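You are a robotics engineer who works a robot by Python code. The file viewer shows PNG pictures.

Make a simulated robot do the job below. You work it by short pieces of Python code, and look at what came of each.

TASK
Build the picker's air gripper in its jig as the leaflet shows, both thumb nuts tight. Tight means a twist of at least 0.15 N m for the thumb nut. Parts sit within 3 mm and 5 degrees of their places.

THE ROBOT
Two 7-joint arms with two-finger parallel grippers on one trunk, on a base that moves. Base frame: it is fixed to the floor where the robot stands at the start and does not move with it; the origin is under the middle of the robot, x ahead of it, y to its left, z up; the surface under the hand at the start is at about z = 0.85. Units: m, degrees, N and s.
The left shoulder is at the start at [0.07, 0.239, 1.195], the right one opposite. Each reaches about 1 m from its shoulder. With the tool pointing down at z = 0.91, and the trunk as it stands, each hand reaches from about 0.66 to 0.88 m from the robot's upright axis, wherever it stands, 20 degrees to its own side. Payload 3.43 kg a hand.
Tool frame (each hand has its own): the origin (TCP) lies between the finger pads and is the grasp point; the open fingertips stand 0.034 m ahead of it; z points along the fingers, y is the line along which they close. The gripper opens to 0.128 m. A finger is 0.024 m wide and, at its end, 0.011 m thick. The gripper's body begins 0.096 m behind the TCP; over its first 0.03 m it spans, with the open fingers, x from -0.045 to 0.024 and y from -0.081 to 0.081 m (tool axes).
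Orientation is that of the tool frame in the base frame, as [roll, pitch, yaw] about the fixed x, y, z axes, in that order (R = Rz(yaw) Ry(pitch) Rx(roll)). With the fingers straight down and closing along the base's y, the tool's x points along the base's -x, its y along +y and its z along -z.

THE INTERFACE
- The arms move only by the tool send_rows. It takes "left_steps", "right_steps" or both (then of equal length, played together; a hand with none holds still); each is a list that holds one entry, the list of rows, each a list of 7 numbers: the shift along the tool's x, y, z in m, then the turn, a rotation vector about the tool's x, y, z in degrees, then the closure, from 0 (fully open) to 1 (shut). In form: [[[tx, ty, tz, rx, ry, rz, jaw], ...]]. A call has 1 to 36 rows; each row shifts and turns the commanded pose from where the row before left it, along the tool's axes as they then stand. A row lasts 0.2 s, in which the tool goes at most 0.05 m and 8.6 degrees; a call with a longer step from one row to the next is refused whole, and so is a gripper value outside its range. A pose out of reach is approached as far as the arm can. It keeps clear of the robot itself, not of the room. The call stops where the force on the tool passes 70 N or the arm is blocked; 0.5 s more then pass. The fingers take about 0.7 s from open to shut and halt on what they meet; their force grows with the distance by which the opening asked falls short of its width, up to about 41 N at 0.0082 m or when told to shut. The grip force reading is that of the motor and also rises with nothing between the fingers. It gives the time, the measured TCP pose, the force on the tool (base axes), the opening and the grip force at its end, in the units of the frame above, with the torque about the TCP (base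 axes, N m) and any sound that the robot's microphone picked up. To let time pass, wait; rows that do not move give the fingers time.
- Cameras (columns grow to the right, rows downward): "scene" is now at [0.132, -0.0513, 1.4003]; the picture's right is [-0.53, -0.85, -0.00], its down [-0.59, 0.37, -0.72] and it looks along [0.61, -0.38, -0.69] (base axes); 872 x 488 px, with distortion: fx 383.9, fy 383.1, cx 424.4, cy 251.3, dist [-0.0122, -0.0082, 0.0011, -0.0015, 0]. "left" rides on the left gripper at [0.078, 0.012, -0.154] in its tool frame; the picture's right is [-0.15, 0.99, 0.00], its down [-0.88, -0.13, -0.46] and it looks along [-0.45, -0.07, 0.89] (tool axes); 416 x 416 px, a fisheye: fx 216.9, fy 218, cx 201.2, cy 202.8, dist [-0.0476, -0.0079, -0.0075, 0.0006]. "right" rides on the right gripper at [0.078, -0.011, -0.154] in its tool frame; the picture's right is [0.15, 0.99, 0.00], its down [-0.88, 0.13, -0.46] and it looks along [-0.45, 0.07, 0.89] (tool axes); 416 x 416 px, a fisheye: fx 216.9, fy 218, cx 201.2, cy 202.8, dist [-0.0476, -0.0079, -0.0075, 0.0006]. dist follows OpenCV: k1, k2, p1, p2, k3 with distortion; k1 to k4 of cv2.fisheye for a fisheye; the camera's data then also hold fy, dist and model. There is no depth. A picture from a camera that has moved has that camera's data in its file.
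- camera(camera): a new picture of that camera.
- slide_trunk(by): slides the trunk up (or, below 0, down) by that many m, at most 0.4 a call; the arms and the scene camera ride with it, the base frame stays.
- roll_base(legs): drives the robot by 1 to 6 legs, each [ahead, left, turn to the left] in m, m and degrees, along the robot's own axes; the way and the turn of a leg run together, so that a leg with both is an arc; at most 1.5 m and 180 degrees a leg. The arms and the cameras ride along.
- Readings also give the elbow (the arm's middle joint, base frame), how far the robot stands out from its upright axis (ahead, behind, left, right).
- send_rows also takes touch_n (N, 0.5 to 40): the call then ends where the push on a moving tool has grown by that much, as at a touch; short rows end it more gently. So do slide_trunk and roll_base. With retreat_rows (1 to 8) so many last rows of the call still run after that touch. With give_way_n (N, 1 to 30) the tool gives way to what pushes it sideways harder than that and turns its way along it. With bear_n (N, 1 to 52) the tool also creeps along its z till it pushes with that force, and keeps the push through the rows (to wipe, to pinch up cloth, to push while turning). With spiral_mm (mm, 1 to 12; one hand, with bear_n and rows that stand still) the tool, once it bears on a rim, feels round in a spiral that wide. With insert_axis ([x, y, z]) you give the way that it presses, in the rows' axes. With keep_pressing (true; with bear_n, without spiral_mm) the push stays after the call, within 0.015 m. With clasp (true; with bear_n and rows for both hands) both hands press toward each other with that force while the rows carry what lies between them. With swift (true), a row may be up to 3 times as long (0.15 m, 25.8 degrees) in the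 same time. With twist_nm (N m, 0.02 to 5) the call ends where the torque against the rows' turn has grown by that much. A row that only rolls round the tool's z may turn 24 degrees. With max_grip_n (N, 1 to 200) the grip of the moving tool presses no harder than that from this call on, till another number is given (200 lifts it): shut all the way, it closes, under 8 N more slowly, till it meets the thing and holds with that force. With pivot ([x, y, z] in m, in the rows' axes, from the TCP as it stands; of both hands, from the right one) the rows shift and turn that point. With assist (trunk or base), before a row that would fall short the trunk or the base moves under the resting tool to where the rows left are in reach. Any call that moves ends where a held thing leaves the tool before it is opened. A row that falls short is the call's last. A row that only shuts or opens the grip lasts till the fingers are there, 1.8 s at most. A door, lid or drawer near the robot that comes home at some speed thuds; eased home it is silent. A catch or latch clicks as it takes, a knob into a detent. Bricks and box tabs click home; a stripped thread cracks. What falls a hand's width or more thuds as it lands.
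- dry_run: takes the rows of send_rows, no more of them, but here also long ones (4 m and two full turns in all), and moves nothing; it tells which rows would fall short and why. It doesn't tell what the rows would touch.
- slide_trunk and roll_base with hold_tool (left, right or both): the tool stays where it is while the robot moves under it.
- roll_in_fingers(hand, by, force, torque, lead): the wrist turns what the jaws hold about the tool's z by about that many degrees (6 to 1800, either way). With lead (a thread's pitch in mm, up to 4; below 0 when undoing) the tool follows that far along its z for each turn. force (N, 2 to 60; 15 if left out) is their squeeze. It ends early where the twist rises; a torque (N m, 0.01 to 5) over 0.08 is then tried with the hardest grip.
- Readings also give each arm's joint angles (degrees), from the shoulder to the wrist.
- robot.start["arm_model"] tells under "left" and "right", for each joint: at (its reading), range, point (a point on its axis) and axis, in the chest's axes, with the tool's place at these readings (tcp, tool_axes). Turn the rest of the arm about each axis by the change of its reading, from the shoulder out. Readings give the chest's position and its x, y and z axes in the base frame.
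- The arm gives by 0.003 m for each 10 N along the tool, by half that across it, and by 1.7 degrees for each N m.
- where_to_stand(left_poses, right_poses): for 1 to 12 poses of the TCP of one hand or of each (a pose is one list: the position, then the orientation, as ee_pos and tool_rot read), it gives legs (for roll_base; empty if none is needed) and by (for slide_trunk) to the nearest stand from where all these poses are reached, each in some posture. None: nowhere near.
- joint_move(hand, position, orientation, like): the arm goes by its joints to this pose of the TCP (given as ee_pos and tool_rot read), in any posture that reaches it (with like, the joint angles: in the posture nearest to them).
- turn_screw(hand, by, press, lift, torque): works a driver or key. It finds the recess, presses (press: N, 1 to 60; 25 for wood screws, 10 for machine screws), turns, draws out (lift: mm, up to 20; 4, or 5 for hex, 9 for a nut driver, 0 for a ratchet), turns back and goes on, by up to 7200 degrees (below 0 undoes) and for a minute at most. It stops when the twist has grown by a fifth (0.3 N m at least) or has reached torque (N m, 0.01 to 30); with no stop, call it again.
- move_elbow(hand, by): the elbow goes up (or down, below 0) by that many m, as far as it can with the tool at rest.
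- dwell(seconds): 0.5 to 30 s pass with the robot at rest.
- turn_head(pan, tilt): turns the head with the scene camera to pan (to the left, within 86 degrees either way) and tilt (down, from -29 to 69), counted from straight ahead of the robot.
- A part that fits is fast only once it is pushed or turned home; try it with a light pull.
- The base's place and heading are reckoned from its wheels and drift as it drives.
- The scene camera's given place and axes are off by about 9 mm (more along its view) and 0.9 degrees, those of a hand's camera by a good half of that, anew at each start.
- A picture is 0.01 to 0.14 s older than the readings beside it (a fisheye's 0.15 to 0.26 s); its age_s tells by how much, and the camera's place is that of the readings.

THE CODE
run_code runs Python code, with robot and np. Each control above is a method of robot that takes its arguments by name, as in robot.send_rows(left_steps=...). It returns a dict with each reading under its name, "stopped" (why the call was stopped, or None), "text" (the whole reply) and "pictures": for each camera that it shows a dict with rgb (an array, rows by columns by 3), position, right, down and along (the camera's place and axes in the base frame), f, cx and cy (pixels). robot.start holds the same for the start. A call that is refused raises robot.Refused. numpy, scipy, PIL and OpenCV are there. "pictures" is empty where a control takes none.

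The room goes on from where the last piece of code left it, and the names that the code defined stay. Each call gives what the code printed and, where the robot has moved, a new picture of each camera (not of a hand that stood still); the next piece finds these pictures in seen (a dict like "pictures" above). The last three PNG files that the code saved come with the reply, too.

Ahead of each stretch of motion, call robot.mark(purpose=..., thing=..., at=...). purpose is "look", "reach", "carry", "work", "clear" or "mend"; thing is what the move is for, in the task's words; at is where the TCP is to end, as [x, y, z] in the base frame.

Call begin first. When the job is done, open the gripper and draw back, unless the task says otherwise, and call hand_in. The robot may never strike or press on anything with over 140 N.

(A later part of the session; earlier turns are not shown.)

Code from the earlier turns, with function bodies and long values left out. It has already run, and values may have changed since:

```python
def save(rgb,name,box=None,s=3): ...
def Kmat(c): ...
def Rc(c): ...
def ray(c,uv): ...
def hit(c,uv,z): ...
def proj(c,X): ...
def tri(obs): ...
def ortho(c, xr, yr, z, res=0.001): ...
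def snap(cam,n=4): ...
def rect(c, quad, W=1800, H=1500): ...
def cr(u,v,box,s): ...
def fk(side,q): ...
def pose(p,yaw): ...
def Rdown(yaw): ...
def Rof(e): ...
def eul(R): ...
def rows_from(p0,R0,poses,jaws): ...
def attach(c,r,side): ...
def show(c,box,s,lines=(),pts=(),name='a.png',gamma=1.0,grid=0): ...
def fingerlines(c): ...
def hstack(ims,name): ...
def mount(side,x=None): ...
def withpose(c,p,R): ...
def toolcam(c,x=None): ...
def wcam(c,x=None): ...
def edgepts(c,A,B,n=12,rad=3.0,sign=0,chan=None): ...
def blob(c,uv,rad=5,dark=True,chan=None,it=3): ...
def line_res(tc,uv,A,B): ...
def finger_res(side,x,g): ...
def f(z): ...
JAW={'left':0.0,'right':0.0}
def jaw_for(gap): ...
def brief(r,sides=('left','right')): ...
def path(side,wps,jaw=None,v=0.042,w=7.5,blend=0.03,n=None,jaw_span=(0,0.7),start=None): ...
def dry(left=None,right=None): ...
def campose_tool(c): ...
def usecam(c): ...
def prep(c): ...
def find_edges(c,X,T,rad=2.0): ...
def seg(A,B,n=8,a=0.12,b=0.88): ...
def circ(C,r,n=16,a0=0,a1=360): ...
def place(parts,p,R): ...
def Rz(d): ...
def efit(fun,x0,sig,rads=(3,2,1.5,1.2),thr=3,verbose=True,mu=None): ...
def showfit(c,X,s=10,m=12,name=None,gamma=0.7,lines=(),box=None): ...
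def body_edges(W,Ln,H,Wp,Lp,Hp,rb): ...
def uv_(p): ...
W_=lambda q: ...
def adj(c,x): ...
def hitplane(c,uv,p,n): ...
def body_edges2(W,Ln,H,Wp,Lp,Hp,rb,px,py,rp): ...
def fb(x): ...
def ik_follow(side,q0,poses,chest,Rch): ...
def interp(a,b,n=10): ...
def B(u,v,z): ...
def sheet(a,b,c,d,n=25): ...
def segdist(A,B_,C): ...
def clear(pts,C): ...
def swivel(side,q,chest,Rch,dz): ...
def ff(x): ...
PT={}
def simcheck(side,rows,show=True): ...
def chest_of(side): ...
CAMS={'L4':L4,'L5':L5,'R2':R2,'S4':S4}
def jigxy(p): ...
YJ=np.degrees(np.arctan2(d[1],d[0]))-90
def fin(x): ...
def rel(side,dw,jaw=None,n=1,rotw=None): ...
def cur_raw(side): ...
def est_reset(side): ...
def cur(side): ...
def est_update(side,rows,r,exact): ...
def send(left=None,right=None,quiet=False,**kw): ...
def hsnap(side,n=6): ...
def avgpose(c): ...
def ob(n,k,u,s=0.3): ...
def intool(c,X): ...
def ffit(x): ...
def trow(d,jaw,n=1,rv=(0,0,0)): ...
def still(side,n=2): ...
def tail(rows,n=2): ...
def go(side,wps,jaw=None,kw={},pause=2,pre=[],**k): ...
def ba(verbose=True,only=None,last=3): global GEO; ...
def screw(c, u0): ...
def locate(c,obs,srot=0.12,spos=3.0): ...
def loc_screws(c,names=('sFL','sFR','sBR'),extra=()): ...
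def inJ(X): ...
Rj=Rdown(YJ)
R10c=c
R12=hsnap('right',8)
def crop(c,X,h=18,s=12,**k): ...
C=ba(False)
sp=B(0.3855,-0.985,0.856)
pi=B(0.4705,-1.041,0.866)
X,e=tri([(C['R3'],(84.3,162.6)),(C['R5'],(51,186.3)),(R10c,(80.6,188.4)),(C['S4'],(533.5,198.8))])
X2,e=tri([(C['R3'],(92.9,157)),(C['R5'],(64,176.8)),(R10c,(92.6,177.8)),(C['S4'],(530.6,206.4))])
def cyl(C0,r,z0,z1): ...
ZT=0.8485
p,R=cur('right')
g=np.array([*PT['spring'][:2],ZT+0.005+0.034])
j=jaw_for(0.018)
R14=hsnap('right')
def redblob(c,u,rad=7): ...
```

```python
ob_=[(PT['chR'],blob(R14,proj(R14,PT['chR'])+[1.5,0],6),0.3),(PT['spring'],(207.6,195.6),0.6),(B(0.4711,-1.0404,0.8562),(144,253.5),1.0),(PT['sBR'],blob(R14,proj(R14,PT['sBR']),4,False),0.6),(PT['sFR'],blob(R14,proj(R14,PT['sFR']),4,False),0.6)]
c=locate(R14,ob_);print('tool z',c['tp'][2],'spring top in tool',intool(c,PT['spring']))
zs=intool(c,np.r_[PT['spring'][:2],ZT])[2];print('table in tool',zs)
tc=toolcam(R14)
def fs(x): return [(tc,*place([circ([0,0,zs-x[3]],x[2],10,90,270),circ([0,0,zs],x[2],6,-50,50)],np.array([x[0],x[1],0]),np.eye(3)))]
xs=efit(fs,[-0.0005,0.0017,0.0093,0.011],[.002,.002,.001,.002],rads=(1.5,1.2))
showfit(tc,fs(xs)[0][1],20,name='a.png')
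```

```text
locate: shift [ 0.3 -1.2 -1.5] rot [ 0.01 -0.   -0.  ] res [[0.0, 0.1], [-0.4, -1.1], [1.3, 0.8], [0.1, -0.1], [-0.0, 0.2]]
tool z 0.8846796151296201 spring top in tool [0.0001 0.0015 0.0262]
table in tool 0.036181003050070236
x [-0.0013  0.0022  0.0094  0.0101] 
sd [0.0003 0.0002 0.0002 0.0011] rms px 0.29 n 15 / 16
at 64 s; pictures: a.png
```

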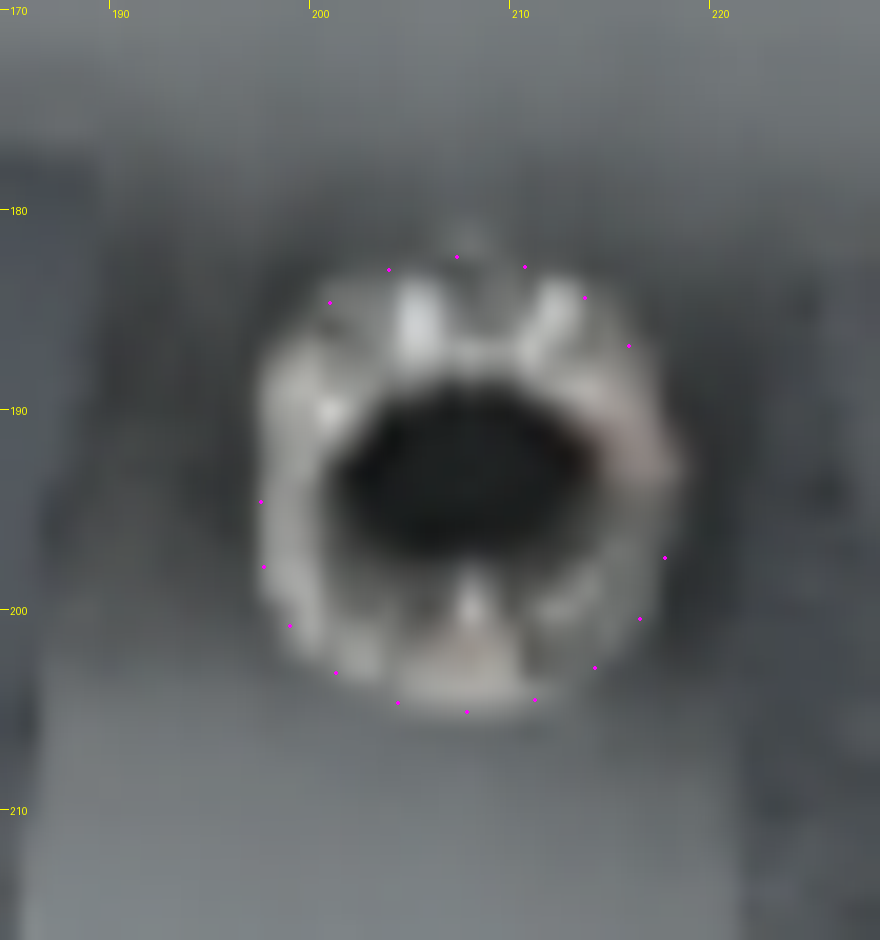

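```python
r=send(right=trow([-0.001,0.002,-0.0025],JAW['right'])+tail(trow([0,0,0],1.0),1),max_grip_n=14)
R15=hsnap('right')
robot.mark(purpose='carry',thing='spring',at=[float(x) for x in PT['bore']+[0,0,0.035]])
p,R=cur('right')
st=np.array([-0.0003,0,0.0387])
hov=PT['bore']+[0,0,0.007]-Rj@st
r=go('right',[(p+[0,0,0.095],R),(hov+[0,0,0.035],Rj),(hov,Rj)],blend=0.035,v=0.04,pause=3)
R16=hsnap('right',8)
hstack([show(R15,(170,160,240,230),12,name=None,grid=10,gamma=0.7),show(R16,(170,160,240,230),12,name=None,grid=10,gamma=0.7)],'a.png')
```

```text
t 65.8 stopped None
right p [0.5335, -0.9114, 0.8881] rot [179.9, -0.1, -169.9] F [0.3, 0.0, 0.0] T [-0.01, 0.02, -0.03] gap 0.0175 gf 11.1 
   q [78.1, 53.3, -114.7, 105.1, 72.0, -59.3, 57.1] elbow [0.3887, -1.163, 1.3102]
  >> right joints allow a turn about the tool's z of: [120.0, -230.0]
   reading-expected mm [ 0.9 -0.4 -0.5] deg [0.03 0.17 0.13]
   est right [ 0.3864 -0.9832  0.8885] [ 179.9406    0.0104 -170.0034]
t 69.5 stopped None
right p [0.4708, -0.5938, 0.946] rot [-180.0, -0.1, -169.9] F [-0.2, -0.1, 0.6] T [-0.02, 0.0, 0.0] gap 0.0175 gf 11.4 
   q [79.9, 17.0, -108.3, 104.9, 74.4, -72.3, 90.6] elbow [0.4918, -0.9148, 1.2922]
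  >> right joints allow a turn about the tool's z of: [100.0, -260.0]
   reading-expected mm [ 1.3  0.3 -0.5] deg [0.01 0.14 0.21]
   est right [ 0.3725 -0.6598  0.9459] [ 179.9964   -0.0341 -170.0694]
at 69 s; pictures: scene, right, a.png
```

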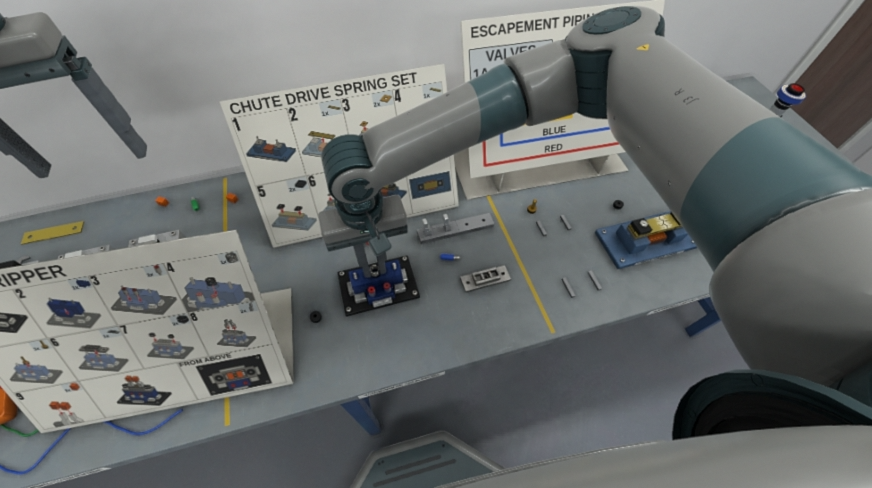

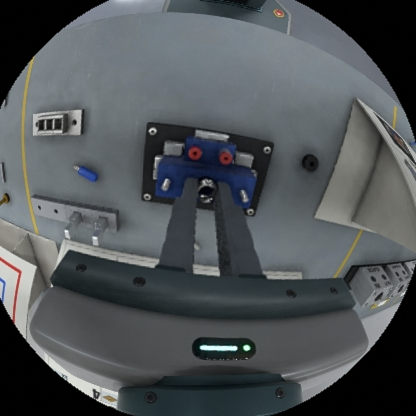

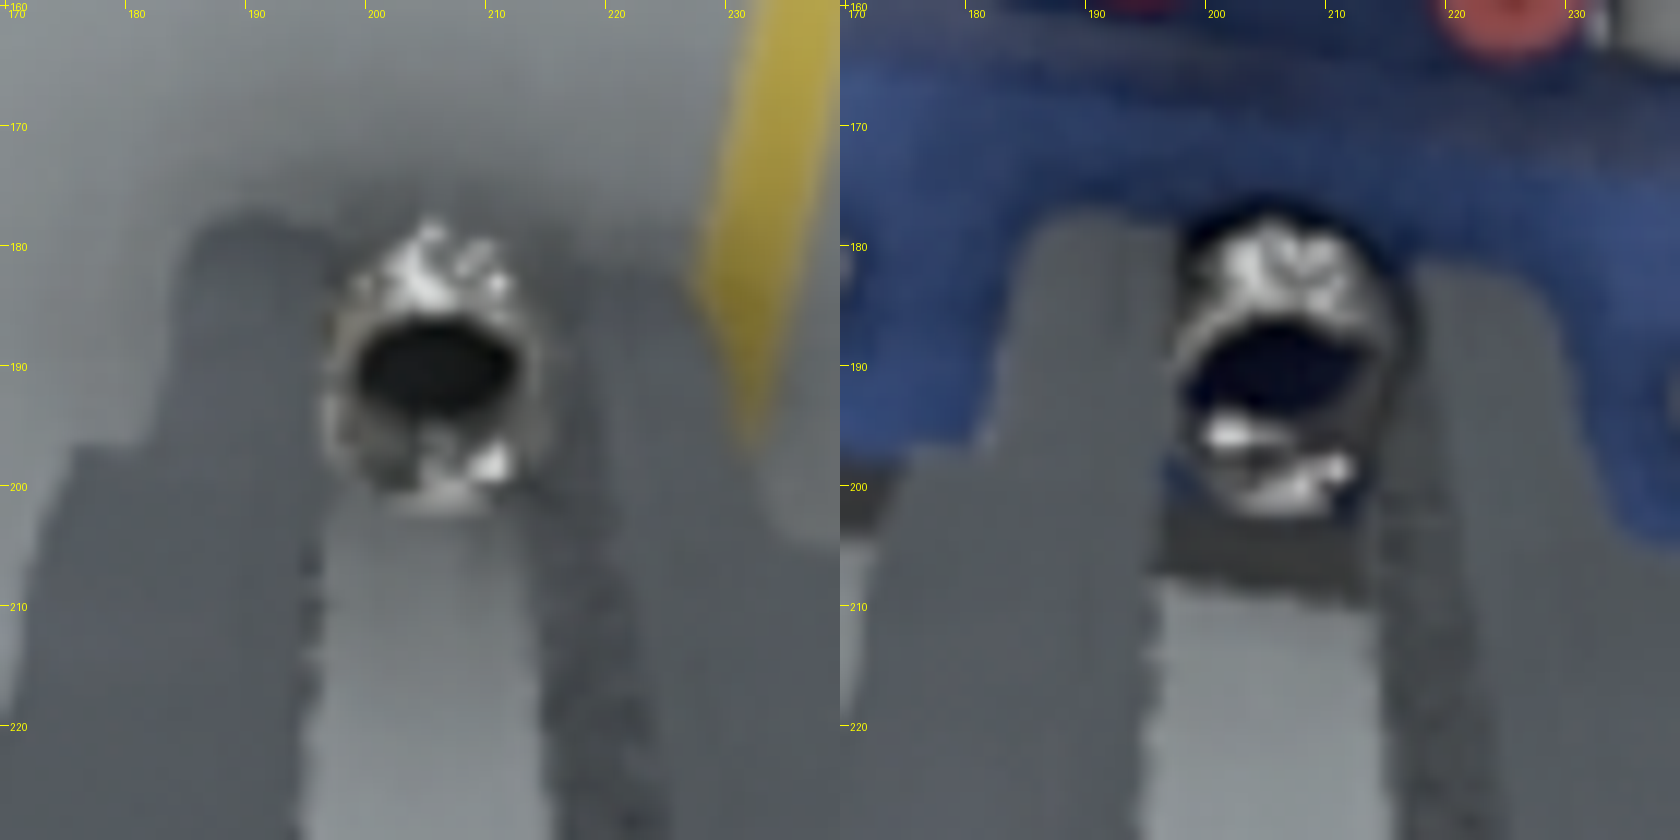

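```python
CAMS['R16']=R16
for n in('sFL','sFR','sBR','sBL'):
    u=screw(R16,proj(R16,PT[n]));print(n,u,proj(R16,PT[n]));ob(n,'R16',u,0.25)
CAMS['R12']=R12
for n in('sFL','sFR'):ob(n,'R12',screw(R12,proj(R12,PT[n])),0.25)
ob('capL','R12',(235.1,196.6),0.3)
show(R16,(140,115,275,220),12,name='a.png',grid=10,gamma=0.7)
```

```text
sFL [266.8252 149.426 ] [266.1191 149.2879]
sFR [152.265  130.7168] [152.1558 130.9375]
sBR [146.8065 196.3686] [147.1266 196.3611]
sBL [249.9367 211.3629] [250.1326 211.2279]
at 69 s; pictures: a.png
```

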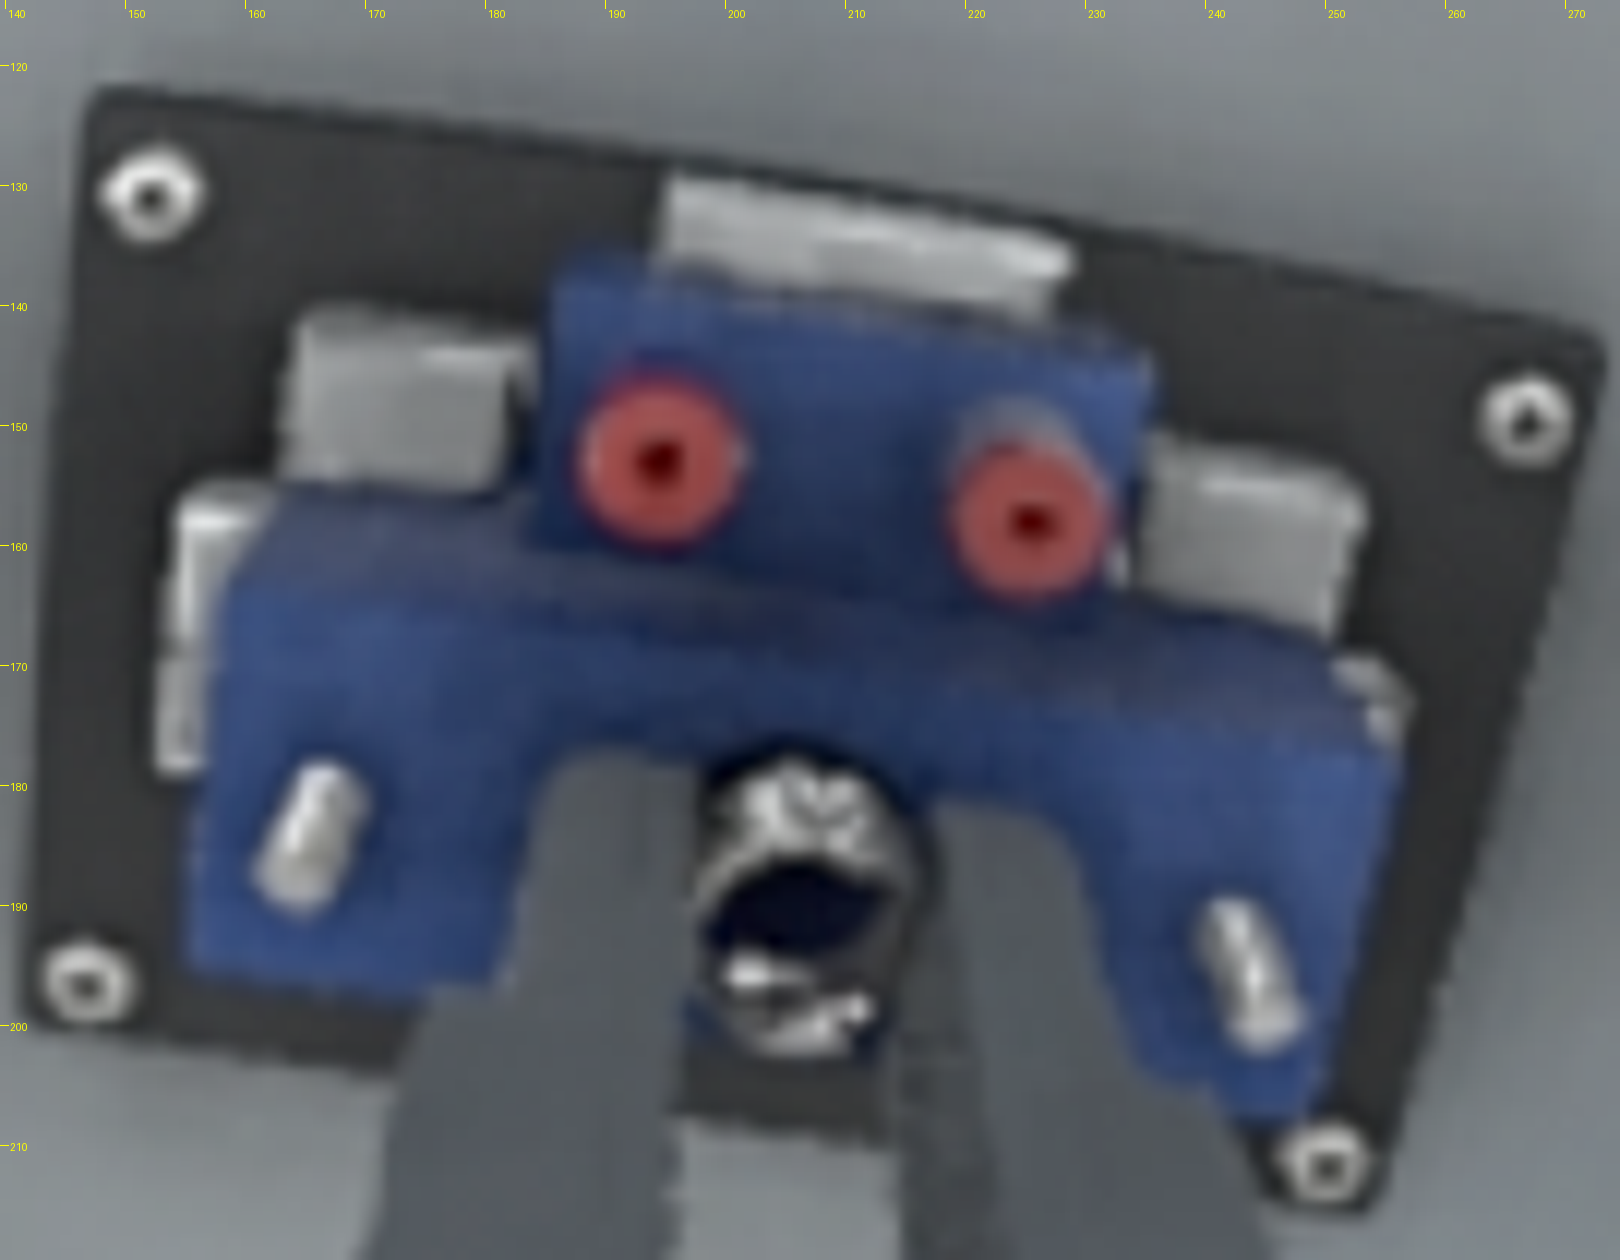

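```python
ob('capL','R16',(225.5,158.1));ob('capR','R16',(194.5,152.9))
ob('studR','R16',(164.1,187.6),.4);ob('studL','R16',(244.8,199.3),.4)
ob('studR','L7',(158.8,211.7),.4);ob('studL','L7',(252.4,200),.4)
ob('studR','R3',(362.6,144.3),.5);ob('studL','R3',(390.3,159.7),.6);ob('studR','R7',(146.5,222.9),.4)
C=ba(only=('sFL','sFR','sBR','sBL','studR','studL','capL','bore','portL','portR'))
c=C['R16']
def top_edges(W=0.0338,Ln=0.097):
    w,l=W/2,Ln/2
    return [seg([-w,-l,0],[w,-l,0],8),seg([-w,l,0],[w,l,0],8),seg([w,-l,0],[w,-0.031,0],6),seg([w,l,0],[w,0.04,0],3),seg([-w,-l,0],[-w,-0.02,0],6),seg([-w,l,0],[-w,0.02,0],6),circ([0,0,0],0.0104,6,140,220)]
def ftop(x): return [(c,*place(top_edges(),x[:3],Rz(x[3])))]
xt=efit(ftop,[*PT['bore'],YJ],[.002,.002,.002,1],rads=(2,1.5,1.2));print(uv_(xt[:3]),xt[3])
print('bore in tool',intool(c,xt[:3]),intool(c,PT['bore']),intool(c,(PT['studL']+PT['studR'])/2),'spring',hit(toolcam(R16),(205.9,190.3),0.033))
```

```text
L [-0.4641 -2.8978  0.0551  0.3922 -0.6241  0.0226] R [ 3.9481 -4.2407  0.201   0.3673  0.1249 -0.1772]
sd [0.48 0.27 0.97 0.07 0.12 0.09 0.49 0.31 0.98 0.08 0.12 0.1 ]
R7 [ 0.2  -0.18  0.67 -0.01  0.    0.06]
R16 [ 0.34 -0.07 -0.5  -0.02  0.    0.06]
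R12 [-0.43  0.45  0.16  0.02  0.01 -0.01]
sFL [ 0.3304 -0.5954  0.8616] [0.6 0.7 1.7] res {'S4': 0.1, 'L4': 0.0, 'L5': 0.1, 'L6': 0.0, 'L7': 0.2, 'R7': 0.2, 'R16': 0.4, 'R12': 0.1}
sFR [ 0.332  -0.727   0.8603] [0.6 0.4 1.3] res {'S4': 0.4, 'L4': 0.2, 'R2': 0.0, 'L5': 0.1, 'L6': 0.1, 'L7': 0.1, 'R3': 0.1, 'R4': 0.2, 'R5': 0.2, 'R7': 0.2, 'R16': 0.1, 'R12': 0.1}
sBL [ 0.4123 -0.5944  0.8618] [0.9 0.8 2.1] res {'S4': 0.3, 'L4': 0.3, 'L5': 0.1, 'R16': 0.1}
sBR [ 0.4139 -0.7261  0.8609] [0.7 0.4 1.3] res {'S4': 0.1, 'L4': 0.1, 'R2': 0.3, 'L5': 0.1, 'L7': 0.3, 'R3': 0.1, 'R4': 0.6, 'R5': 0.7, 'R7': 0.1, 'R16': 0.1}
portR [ 0.3416 -0.6755  0.8796] [0.7 0.5 1.6] res {'R3': 0.0, 'L7': 0.1, 'R7': 0.2}
portL [ 0.3411 -0.6455  0.879 ] [0.7 0.6 1.8] res {'R3': 0.1, 'L7': 0.0}
bore [ 0.3723 -0.66    0.9004] [0.8 0.5 1.6] res {'R3': 0.6, 'L7': 0.1}
capL [ 0.3413 -0.6459  0.8982] [1.  0.8 2.8] res {'R12': 0.0, 'R16': 0.0}
studR [ 0.3732 -0.6982  0.9178] [0.8 0.5 1.5] res {'R16': 0.5, 'L7': 0.2, 'R3': 0.2, 'R7': 0.4}
studL [ 0.3725 -0.6223  0.917 ] [1.  0.8 2. ] res {'R16': 0.2, 'L7': 0.2, 'R3': 0.2}
x [ 0.4688 -0.5953  0.9046 10.0131] 
sd [0.0002 0.0001 0.0004 0.1589] rms px 0.38 n 36 / 43
[ 0.3711 -0.6607  0.9046] 10.013054114919266
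bore in tool [ 0.0017 -0.0007  0.0408] [0.0004 0.     0.045 ] [-0.0001 -0.0003  0.028 ] spring [0.0011 0.0002 0.033 ]
at 69 s; pictures: none, as the robot has not moved
```

```python
z0=cur('right')[0][2]
r=send(right=tail(trow([-0.0005,-0.0003,0.003],1.0)+trow([0,0,0.0055],1.0,3),2),touch_n=4)
print('sunk',z0-cur('right')[0][2])
R17=hsnap('right',8);c=loc_screws(R17,('sFL','sFR','sBR','sBL'));print('bore in tool',intool(c,PT['bore']))
show(R17,(160,150,250,220),16,name='a.png',grid=10,gamma=0.7)
```

```text
t 70.8 stopped None
right p [0.4718, -0.5942, 0.9378] rot [-180.0, -0.1, -170.5] F [0.0, -0.9, 1.0] T [0.02, -0.01, -0.01] gap 0.0175 gf 11.4 
   q [79.2, 16.8, -108.5, 104.1, 73.8, -72.0, 90.7] elbow [0.494, -0.9158, 1.2874]
  >> right joints allow a turn about the tool's z of: [110.0, -260.0]
   reading-expected mm [1.7 0.2 0.2] deg [-0.01  0.11 -0.41]
   est right [ 0.3734 -0.6601  0.9375] [ 179.999    -0.0622 -170.1721]
sunk 0.008454304031128568
   locate: shift [ 0.4 -0.5  0.1] rot [ 0.02 -0.01 -0.16] res [[-0.0, 0.0], [0.1, -0.1], [-0.1, -0.1], [-0.1, 0.2]]
bore in tool [0.0015 0.0006 0.0372]
at 71 s; pictures: scene, right, a.png
```

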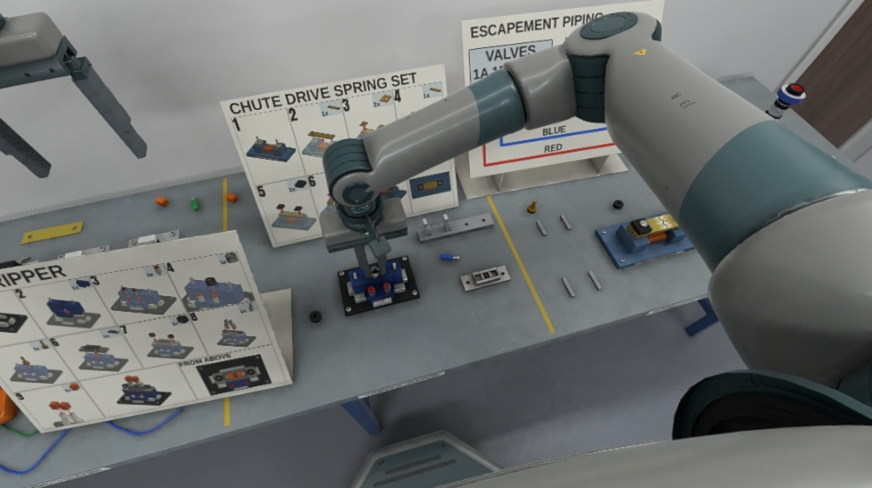

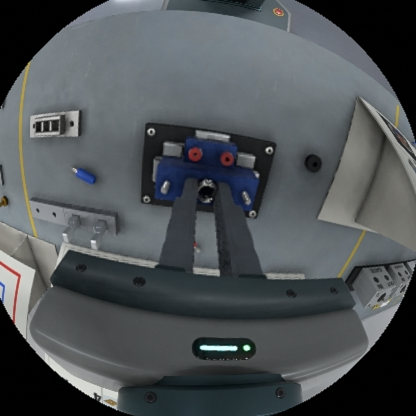

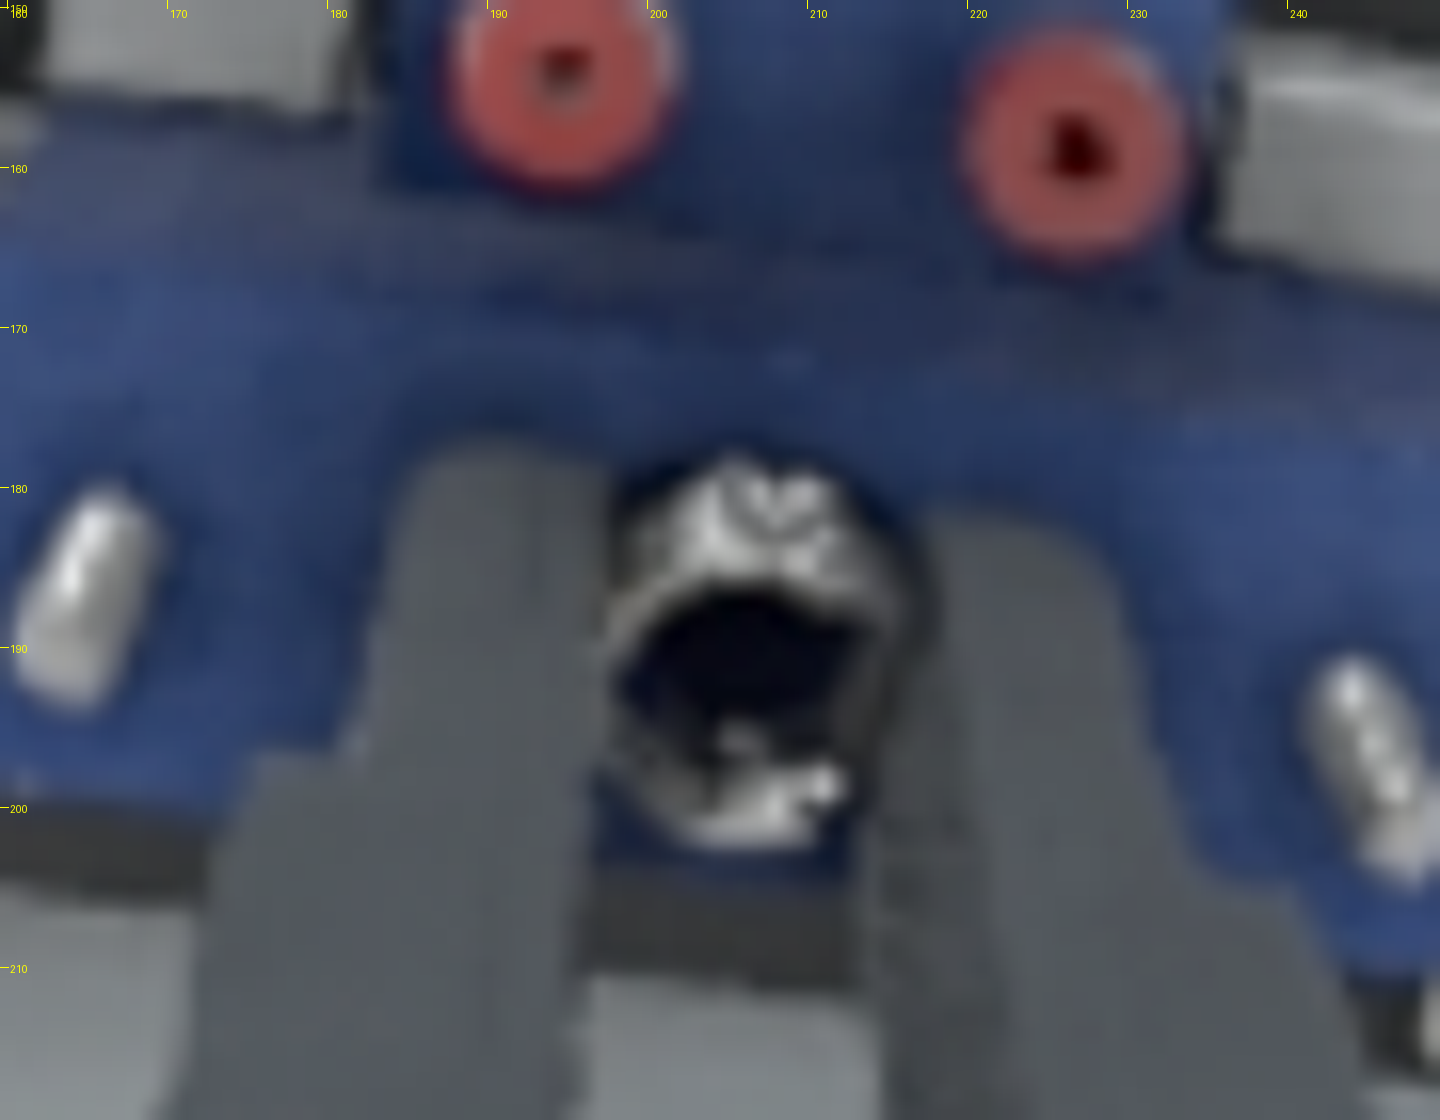

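```python
r=send(right=trow([0.0002,0.0003,0.002],1.0,2),touch_n=3)
j=jaw_for(0.025)
r=send(right=tail(trow([0,0,0],j),2))
R18=hsnap('right',8)
show(R18,(160,150,250,220),16,name='a.png',grid=10,gamma=0.55)
```

```text
t 71.9 stopped stopped in row 2 (right hand): the force on the tool changed by as much as was asked; the commanded pose now lies on the row's line, as far along as the tool got
right p [0.4716, -0.5939, 0.9379] rot [-180.0, -0.1, -170.5] F [0.4, -0.4, -0.6] T [0.02, -0.01, -0.01] gap 0.0175 gf 11.2 
   q [79.2, 16.8, -108.4, 104.1, 73.8, -72.1, 90.7] elbow [0.494, -0.9158, 1.2874]
  >> right joints allow a turn about the tool's z of: [110.0, -260.0]
  >> stopped in row 2 (right hand): the force on the tool changed by as much as was asked; the commanded pose now lies on the row's line, as far along as the tool got
   est right [ 0.3746 -0.6595  0.9377] [-179.9896   -0.1643 -170.476 ]
t 72.9 stopped None
right p [0.4713, -0.5937, 0.9381] rot [-179.9, -0.2, -170.4] F [-0.6, 0.0, 0.7] T [0.03, 0.02, 0.01] gap 0.0247 gf 0.0 
   q [79.2, 16.7, -108.4, 104.0, 73.9, -72.1, 90.7] elbow [0.4923, -0.9104, 1.2882]
  >> right joints allow a turn about the tool's z of: [110.0, -260.0]
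   reading-expected mm [-0.7  0.2 -0.1] deg [-0.09  0.07  0.09]
   est right [ 0.3742 -0.6594  0.9377] [-179.9462   -0.198  -170.4336]
at 73 s; pictures: scene, right, a.png
```

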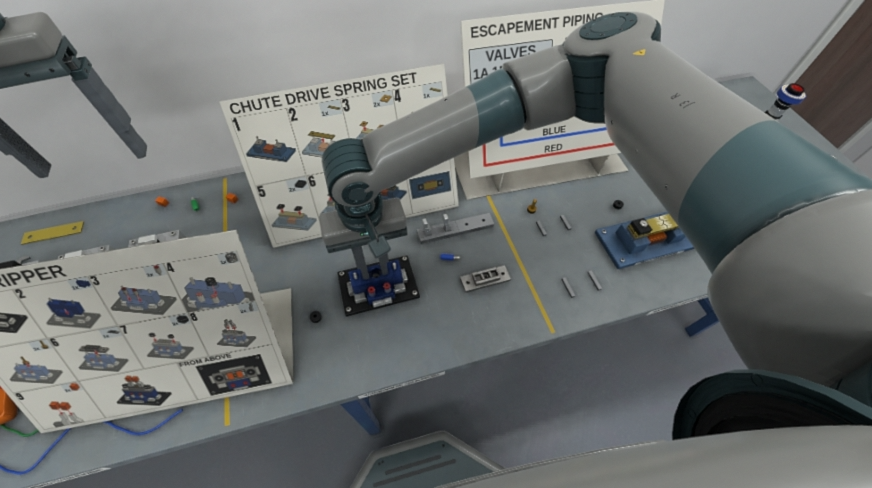

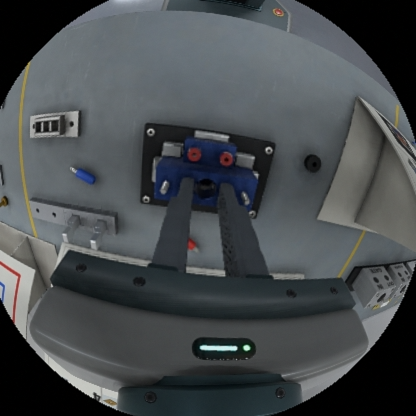

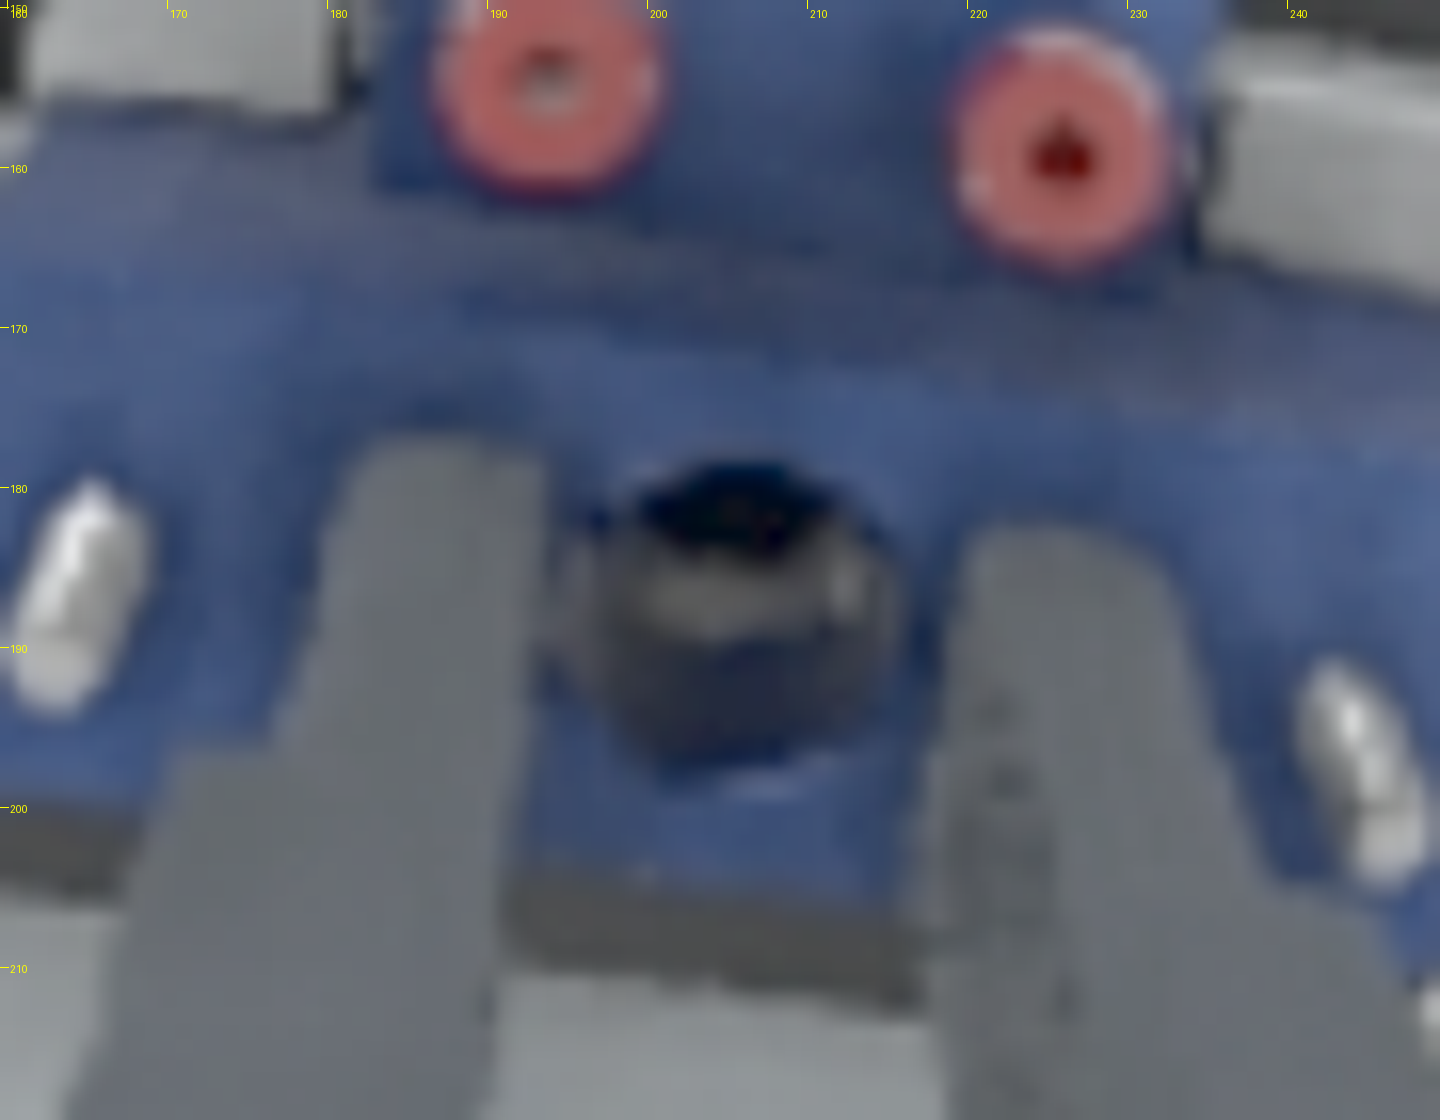

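```python
BORE=np.array([*(0.5*PT['bore'][:2]+0.5*xt[:2]),0.903]);print(uv_(BORE))
p,R=cur('right')
g=np.array([*PT['ptop'][:2],0.8838-0.012+0.034+0.0015])
robot.mark(purpose='reach',thing='piston',at=[float(x) for x in g])
r=go('right',[(p+[0,0,0.045],R),(g+[0,0,0.065],Rj),(g,Rj)],jaw=jaw_for(0.022),blend=0.03,v=0.042,pause=3)
R19=hsnap('right',8)
show(R19,(160,150,250,230),14,name='a.png',grid=10,gamma=0.7,pts=[PT['ptop'],B(0.4711,-1.0404,0.8562)])
```

```text
[ 0.3717 -0.6603  0.903 ]
t 76.4 stopped None
right p [0.6274, -0.9569, 0.9076] rot [179.8, 0.2, -169.8] F [0.4, 0.1, -0.1] T [-0.02, 0.02, -0.01] gap 0.0221 gf 0.1 
   q [79.1, 51.6, -110.1, 87.6, 83.4, -60.7, 37.6] elbow [0.4014, -1.1548, 1.3137]
  >> right joints allow a turn about the tool's z of: [130.0, -210.0]
   reading-expected mm [ 0.9 -1.7 -0.4] deg [ 0.18 -0.2   0.29]
   est right [ 0.4716 -1.0414  0.9072] [ 179.9388    0.0683 -170.0239]
at 76 s; pictures: scene, right, a.png
```

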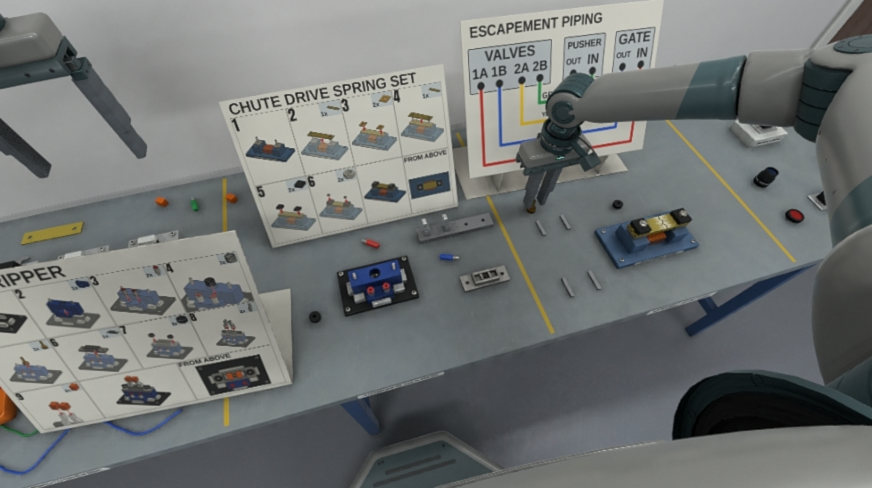

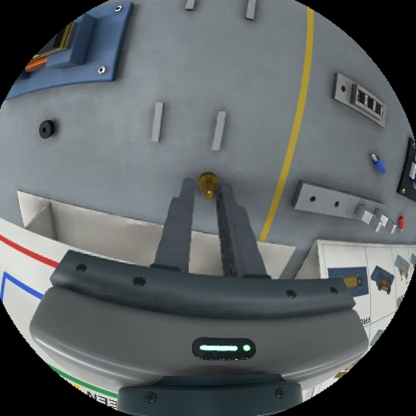

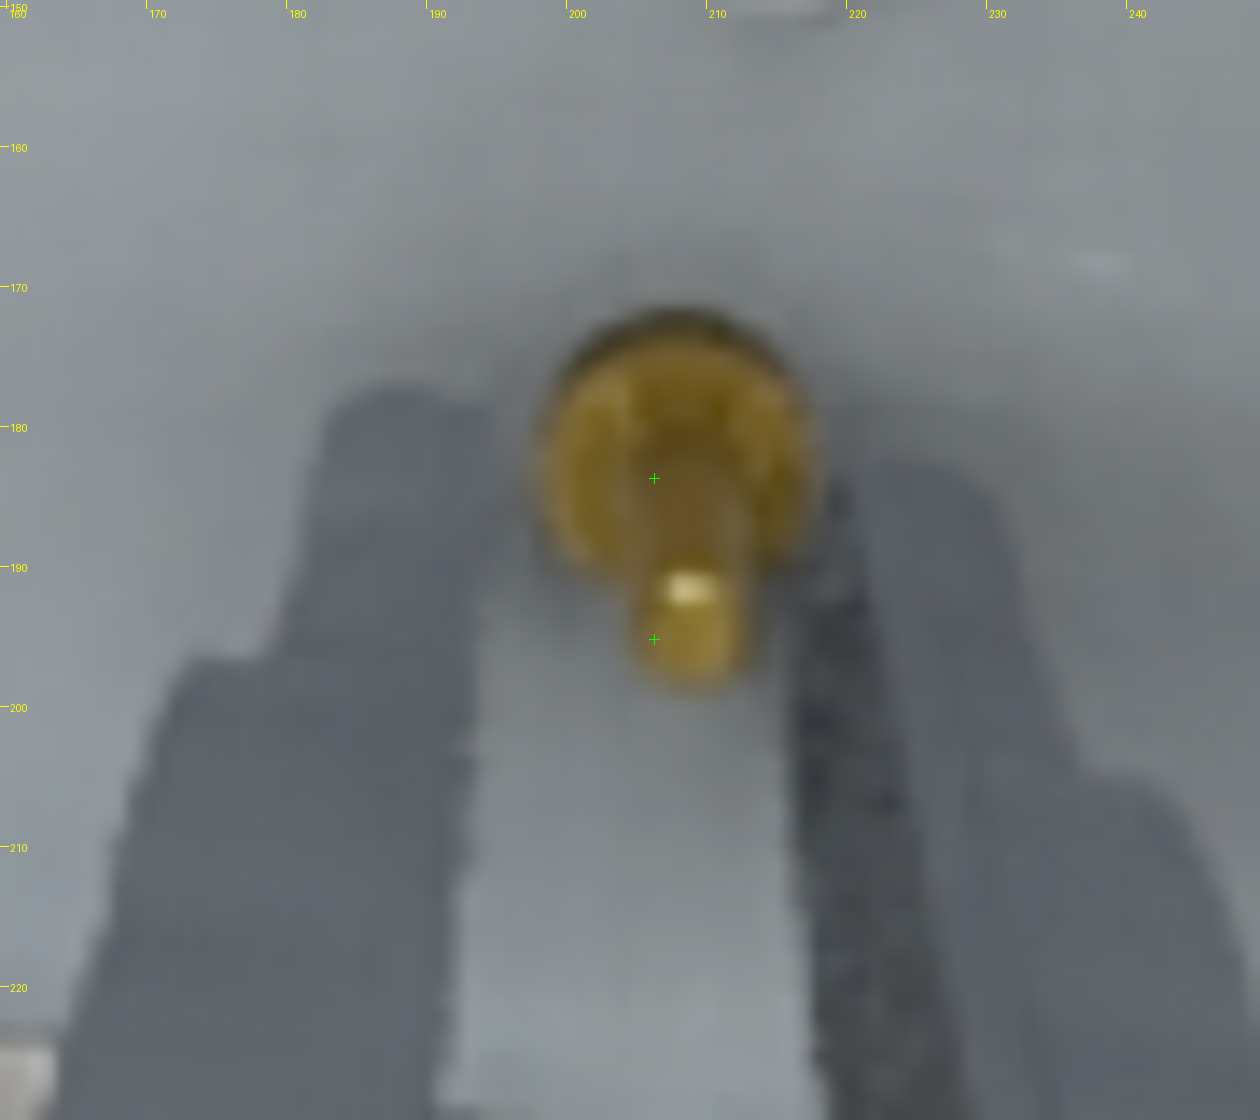

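```python
ob_=[(PT['chR'],blob(R19,proj(R19,PT['chR'])+[1.5,0],4.5),0.4),(PT['ptop'],(208.8,194.8),0.4),(B(0.4711,-1.0404,0.8562),(208.0,183),0.5),(PT['j1'],blob(R19,proj(R19,PT['j1'])+[1,0],5,False),1.0)]
c=locate(R19,ob_);pt_=intool(c,PT['ptop']);print('rod top in tool',pt_,c['tp'][2]);R19c=c
r=send(right=trow([pt_[0],pt_[1],0],JAW['right'])+still('right',1)+tail(trow([0,0,0],1.0),1),max_grip_n=25)
R20=hsnap('right')
robot.mark(purpose='carry',thing='piston',at=[float(x) for x in BORE+[0,0,0.042]])
p,R=cur('right')
st=np.array([0,0,pt_[2]+0.0353])
hov=BORE+[0,0,0.006]-Rj@st
r=go('right',[(p+[0,0,0.095],R),(hov+[0,0,0.035],Rj),(hov,Rj)],blend=0.035,v=0.04,pause=3)
R21=hsnap('right',8)
hstack([show(R20,(170,150,240,220),12,name=None,grid=10,gamma=0.7),show(R21,(170,150,240,220),12,name=None,grid=10,gamma=0.7)],'a.png')
```

```text
locate: shift [ 0.8 -1.9  0.2] rot [ 0.02 -0.   -0.03] res [[0.1, 0.1], [-0.3, -0.2], [0.3, 0.2], [0.3, -0.1]]
rod top in tool [0.0012 0.0024 0.0241] 0.9073599445300287
t 78.1 stopped None
right p [0.6249, -0.9536, 0.9072] rot [179.8, 0.1, -169.9] F [0.3, -0.1, 1.3] T [0.01, 0.02, 0.01] gap 0.0065 gf 33.1 
   q [79.0, 51.4, -110.1, 87.9, 83.3, -60.8, 38.0] elbow [0.3996, -1.153, 1.3137]
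  >> right joints allow a turn about the tool's z of: [130.0, -210.0]
   reading-expected mm [ 0.   0.2 -0.4] deg [0.16 0.03 0.15]
   est right [ 0.4704 -1.0389  0.9071] [ 179.8993    0.0607 -169.9862]
t 82.0 stopped None
right p [0.4698, -0.5936, 0.9674] rot [179.9, 0.1, -169.9] F [-0.6, -0.5, 0.1] T [-0.03, 0.0, -0.03] gap 0.0065 gf 32.6 
   q [82.6, 17.3, -107.8, 107.1, 76.5, -73.1, 91.5] elbow [0.4968, -0.9164, 1.3137]
  >> right joints allow a turn about the tool's z of: [100.0, -260.0]
   reading-expected mm [ 0.8  0.9 -0.9] deg [ 0.08 -0.09  0.29]
   est right [ 0.3719 -0.6601  0.9682] [ 179.9806    0.0217 -170.0494]
at 82 s; pictures: scene, right, a.png
```

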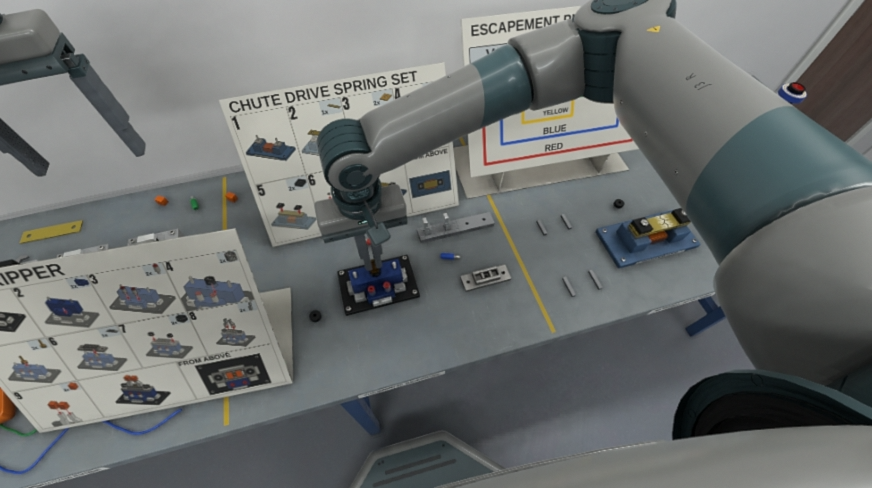

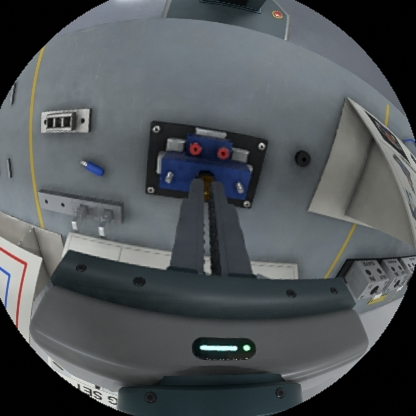

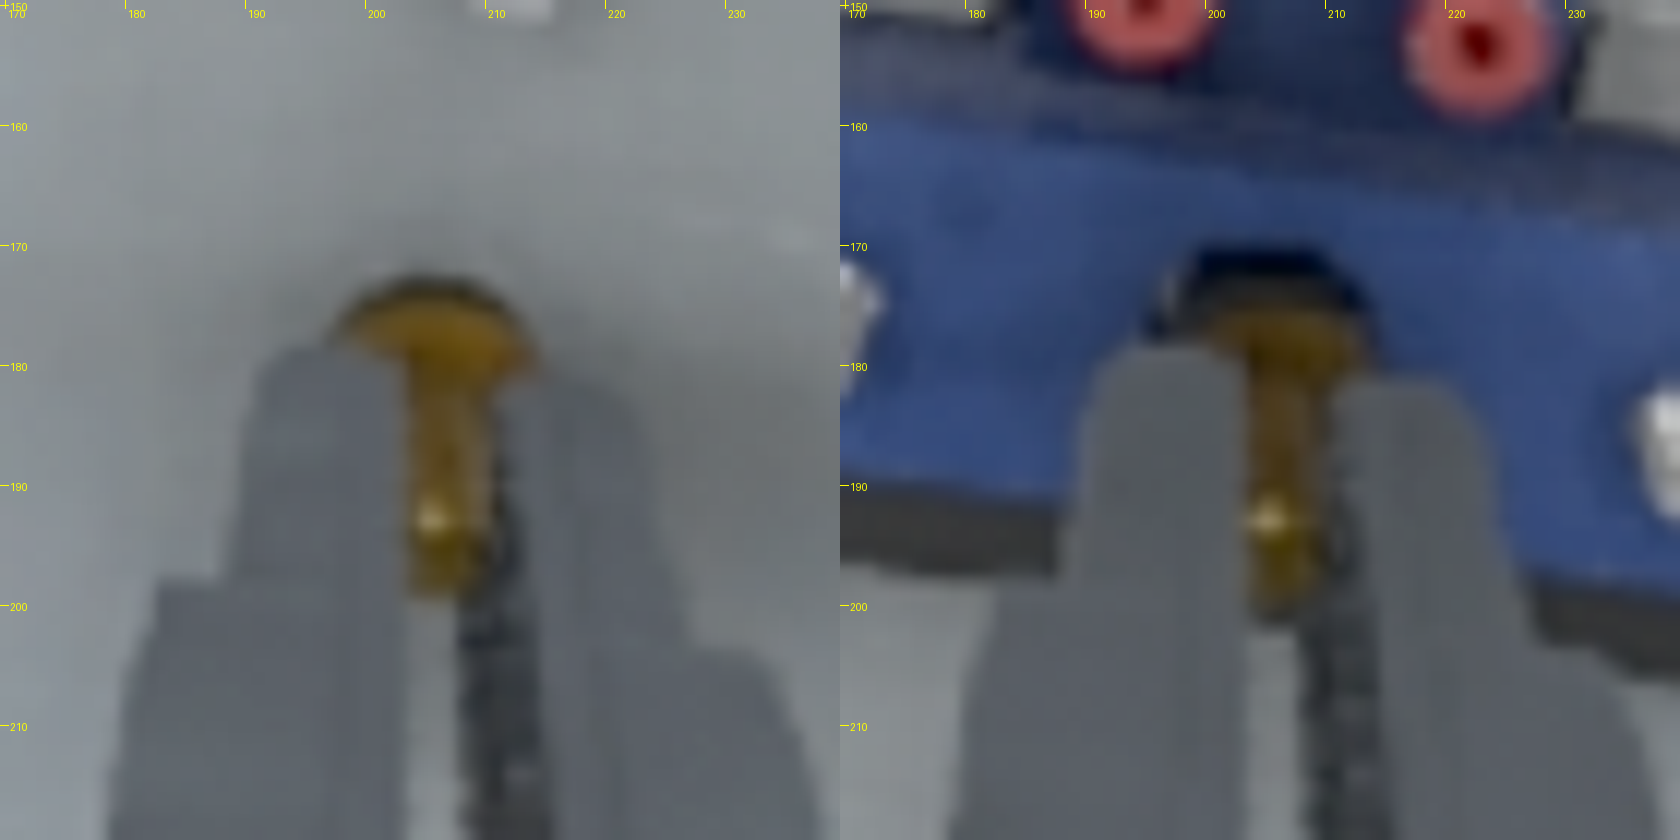

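```python
c=loc_screws(R21,('sFL','sFR','sBR','sBL'));bt=intool(c,BORE);print('bore in tool',bt)
zb=pt_[2]+0.0353
tc=toolcam(R20)
def fp(x): return [(tc,*place([circ([0,0,zb],0.0099,10,-55,55)],np.array([x[0],x[1],0]),np.eye(3)))]
xp=efit(fp,[0,0],[.002,.002],rads=(1.5,1.2))
print('rod top',hit(tc,(205.7,196),pt_[2]))
tc=toolcam(R21)
def fp2(x): return [(tc,*place([circ([0,0,bt[2]],0.0104,10,-55,55)],np.array([x[0],x[1],0]),np.eye(3)))]
xq=efit(fp2,bt[:2],[.002,.002],rads=(1.5,1.2))
hstack([showfit(toolcam(R20),fp(xp)[0][1],20),showfit(tc,fp2(xq)[0][1],20)],'a.png')
```

```text
locate: shift [ 0.2  0.4 -0.2] rot [ 0.01 -0.01  0.03] res [[-0.2, -0.0], [-0.1, -0.0], [0.1, -0.1], [0.2, 0.1]]
bore in tool [ 0.0004 -0.0007  0.065 ]
x [-0.0001  0.0002] 
sd [0.0001 0.0002] rms px 0.08 n 10 / 10
rod top [-0.0006  0.0002  0.0241]
x [ 0.0004 -0.0002] 
sd [0.0002 0.0003] rms px 0.29 n 10 / 10
at 82 s; pictures: a.png
```

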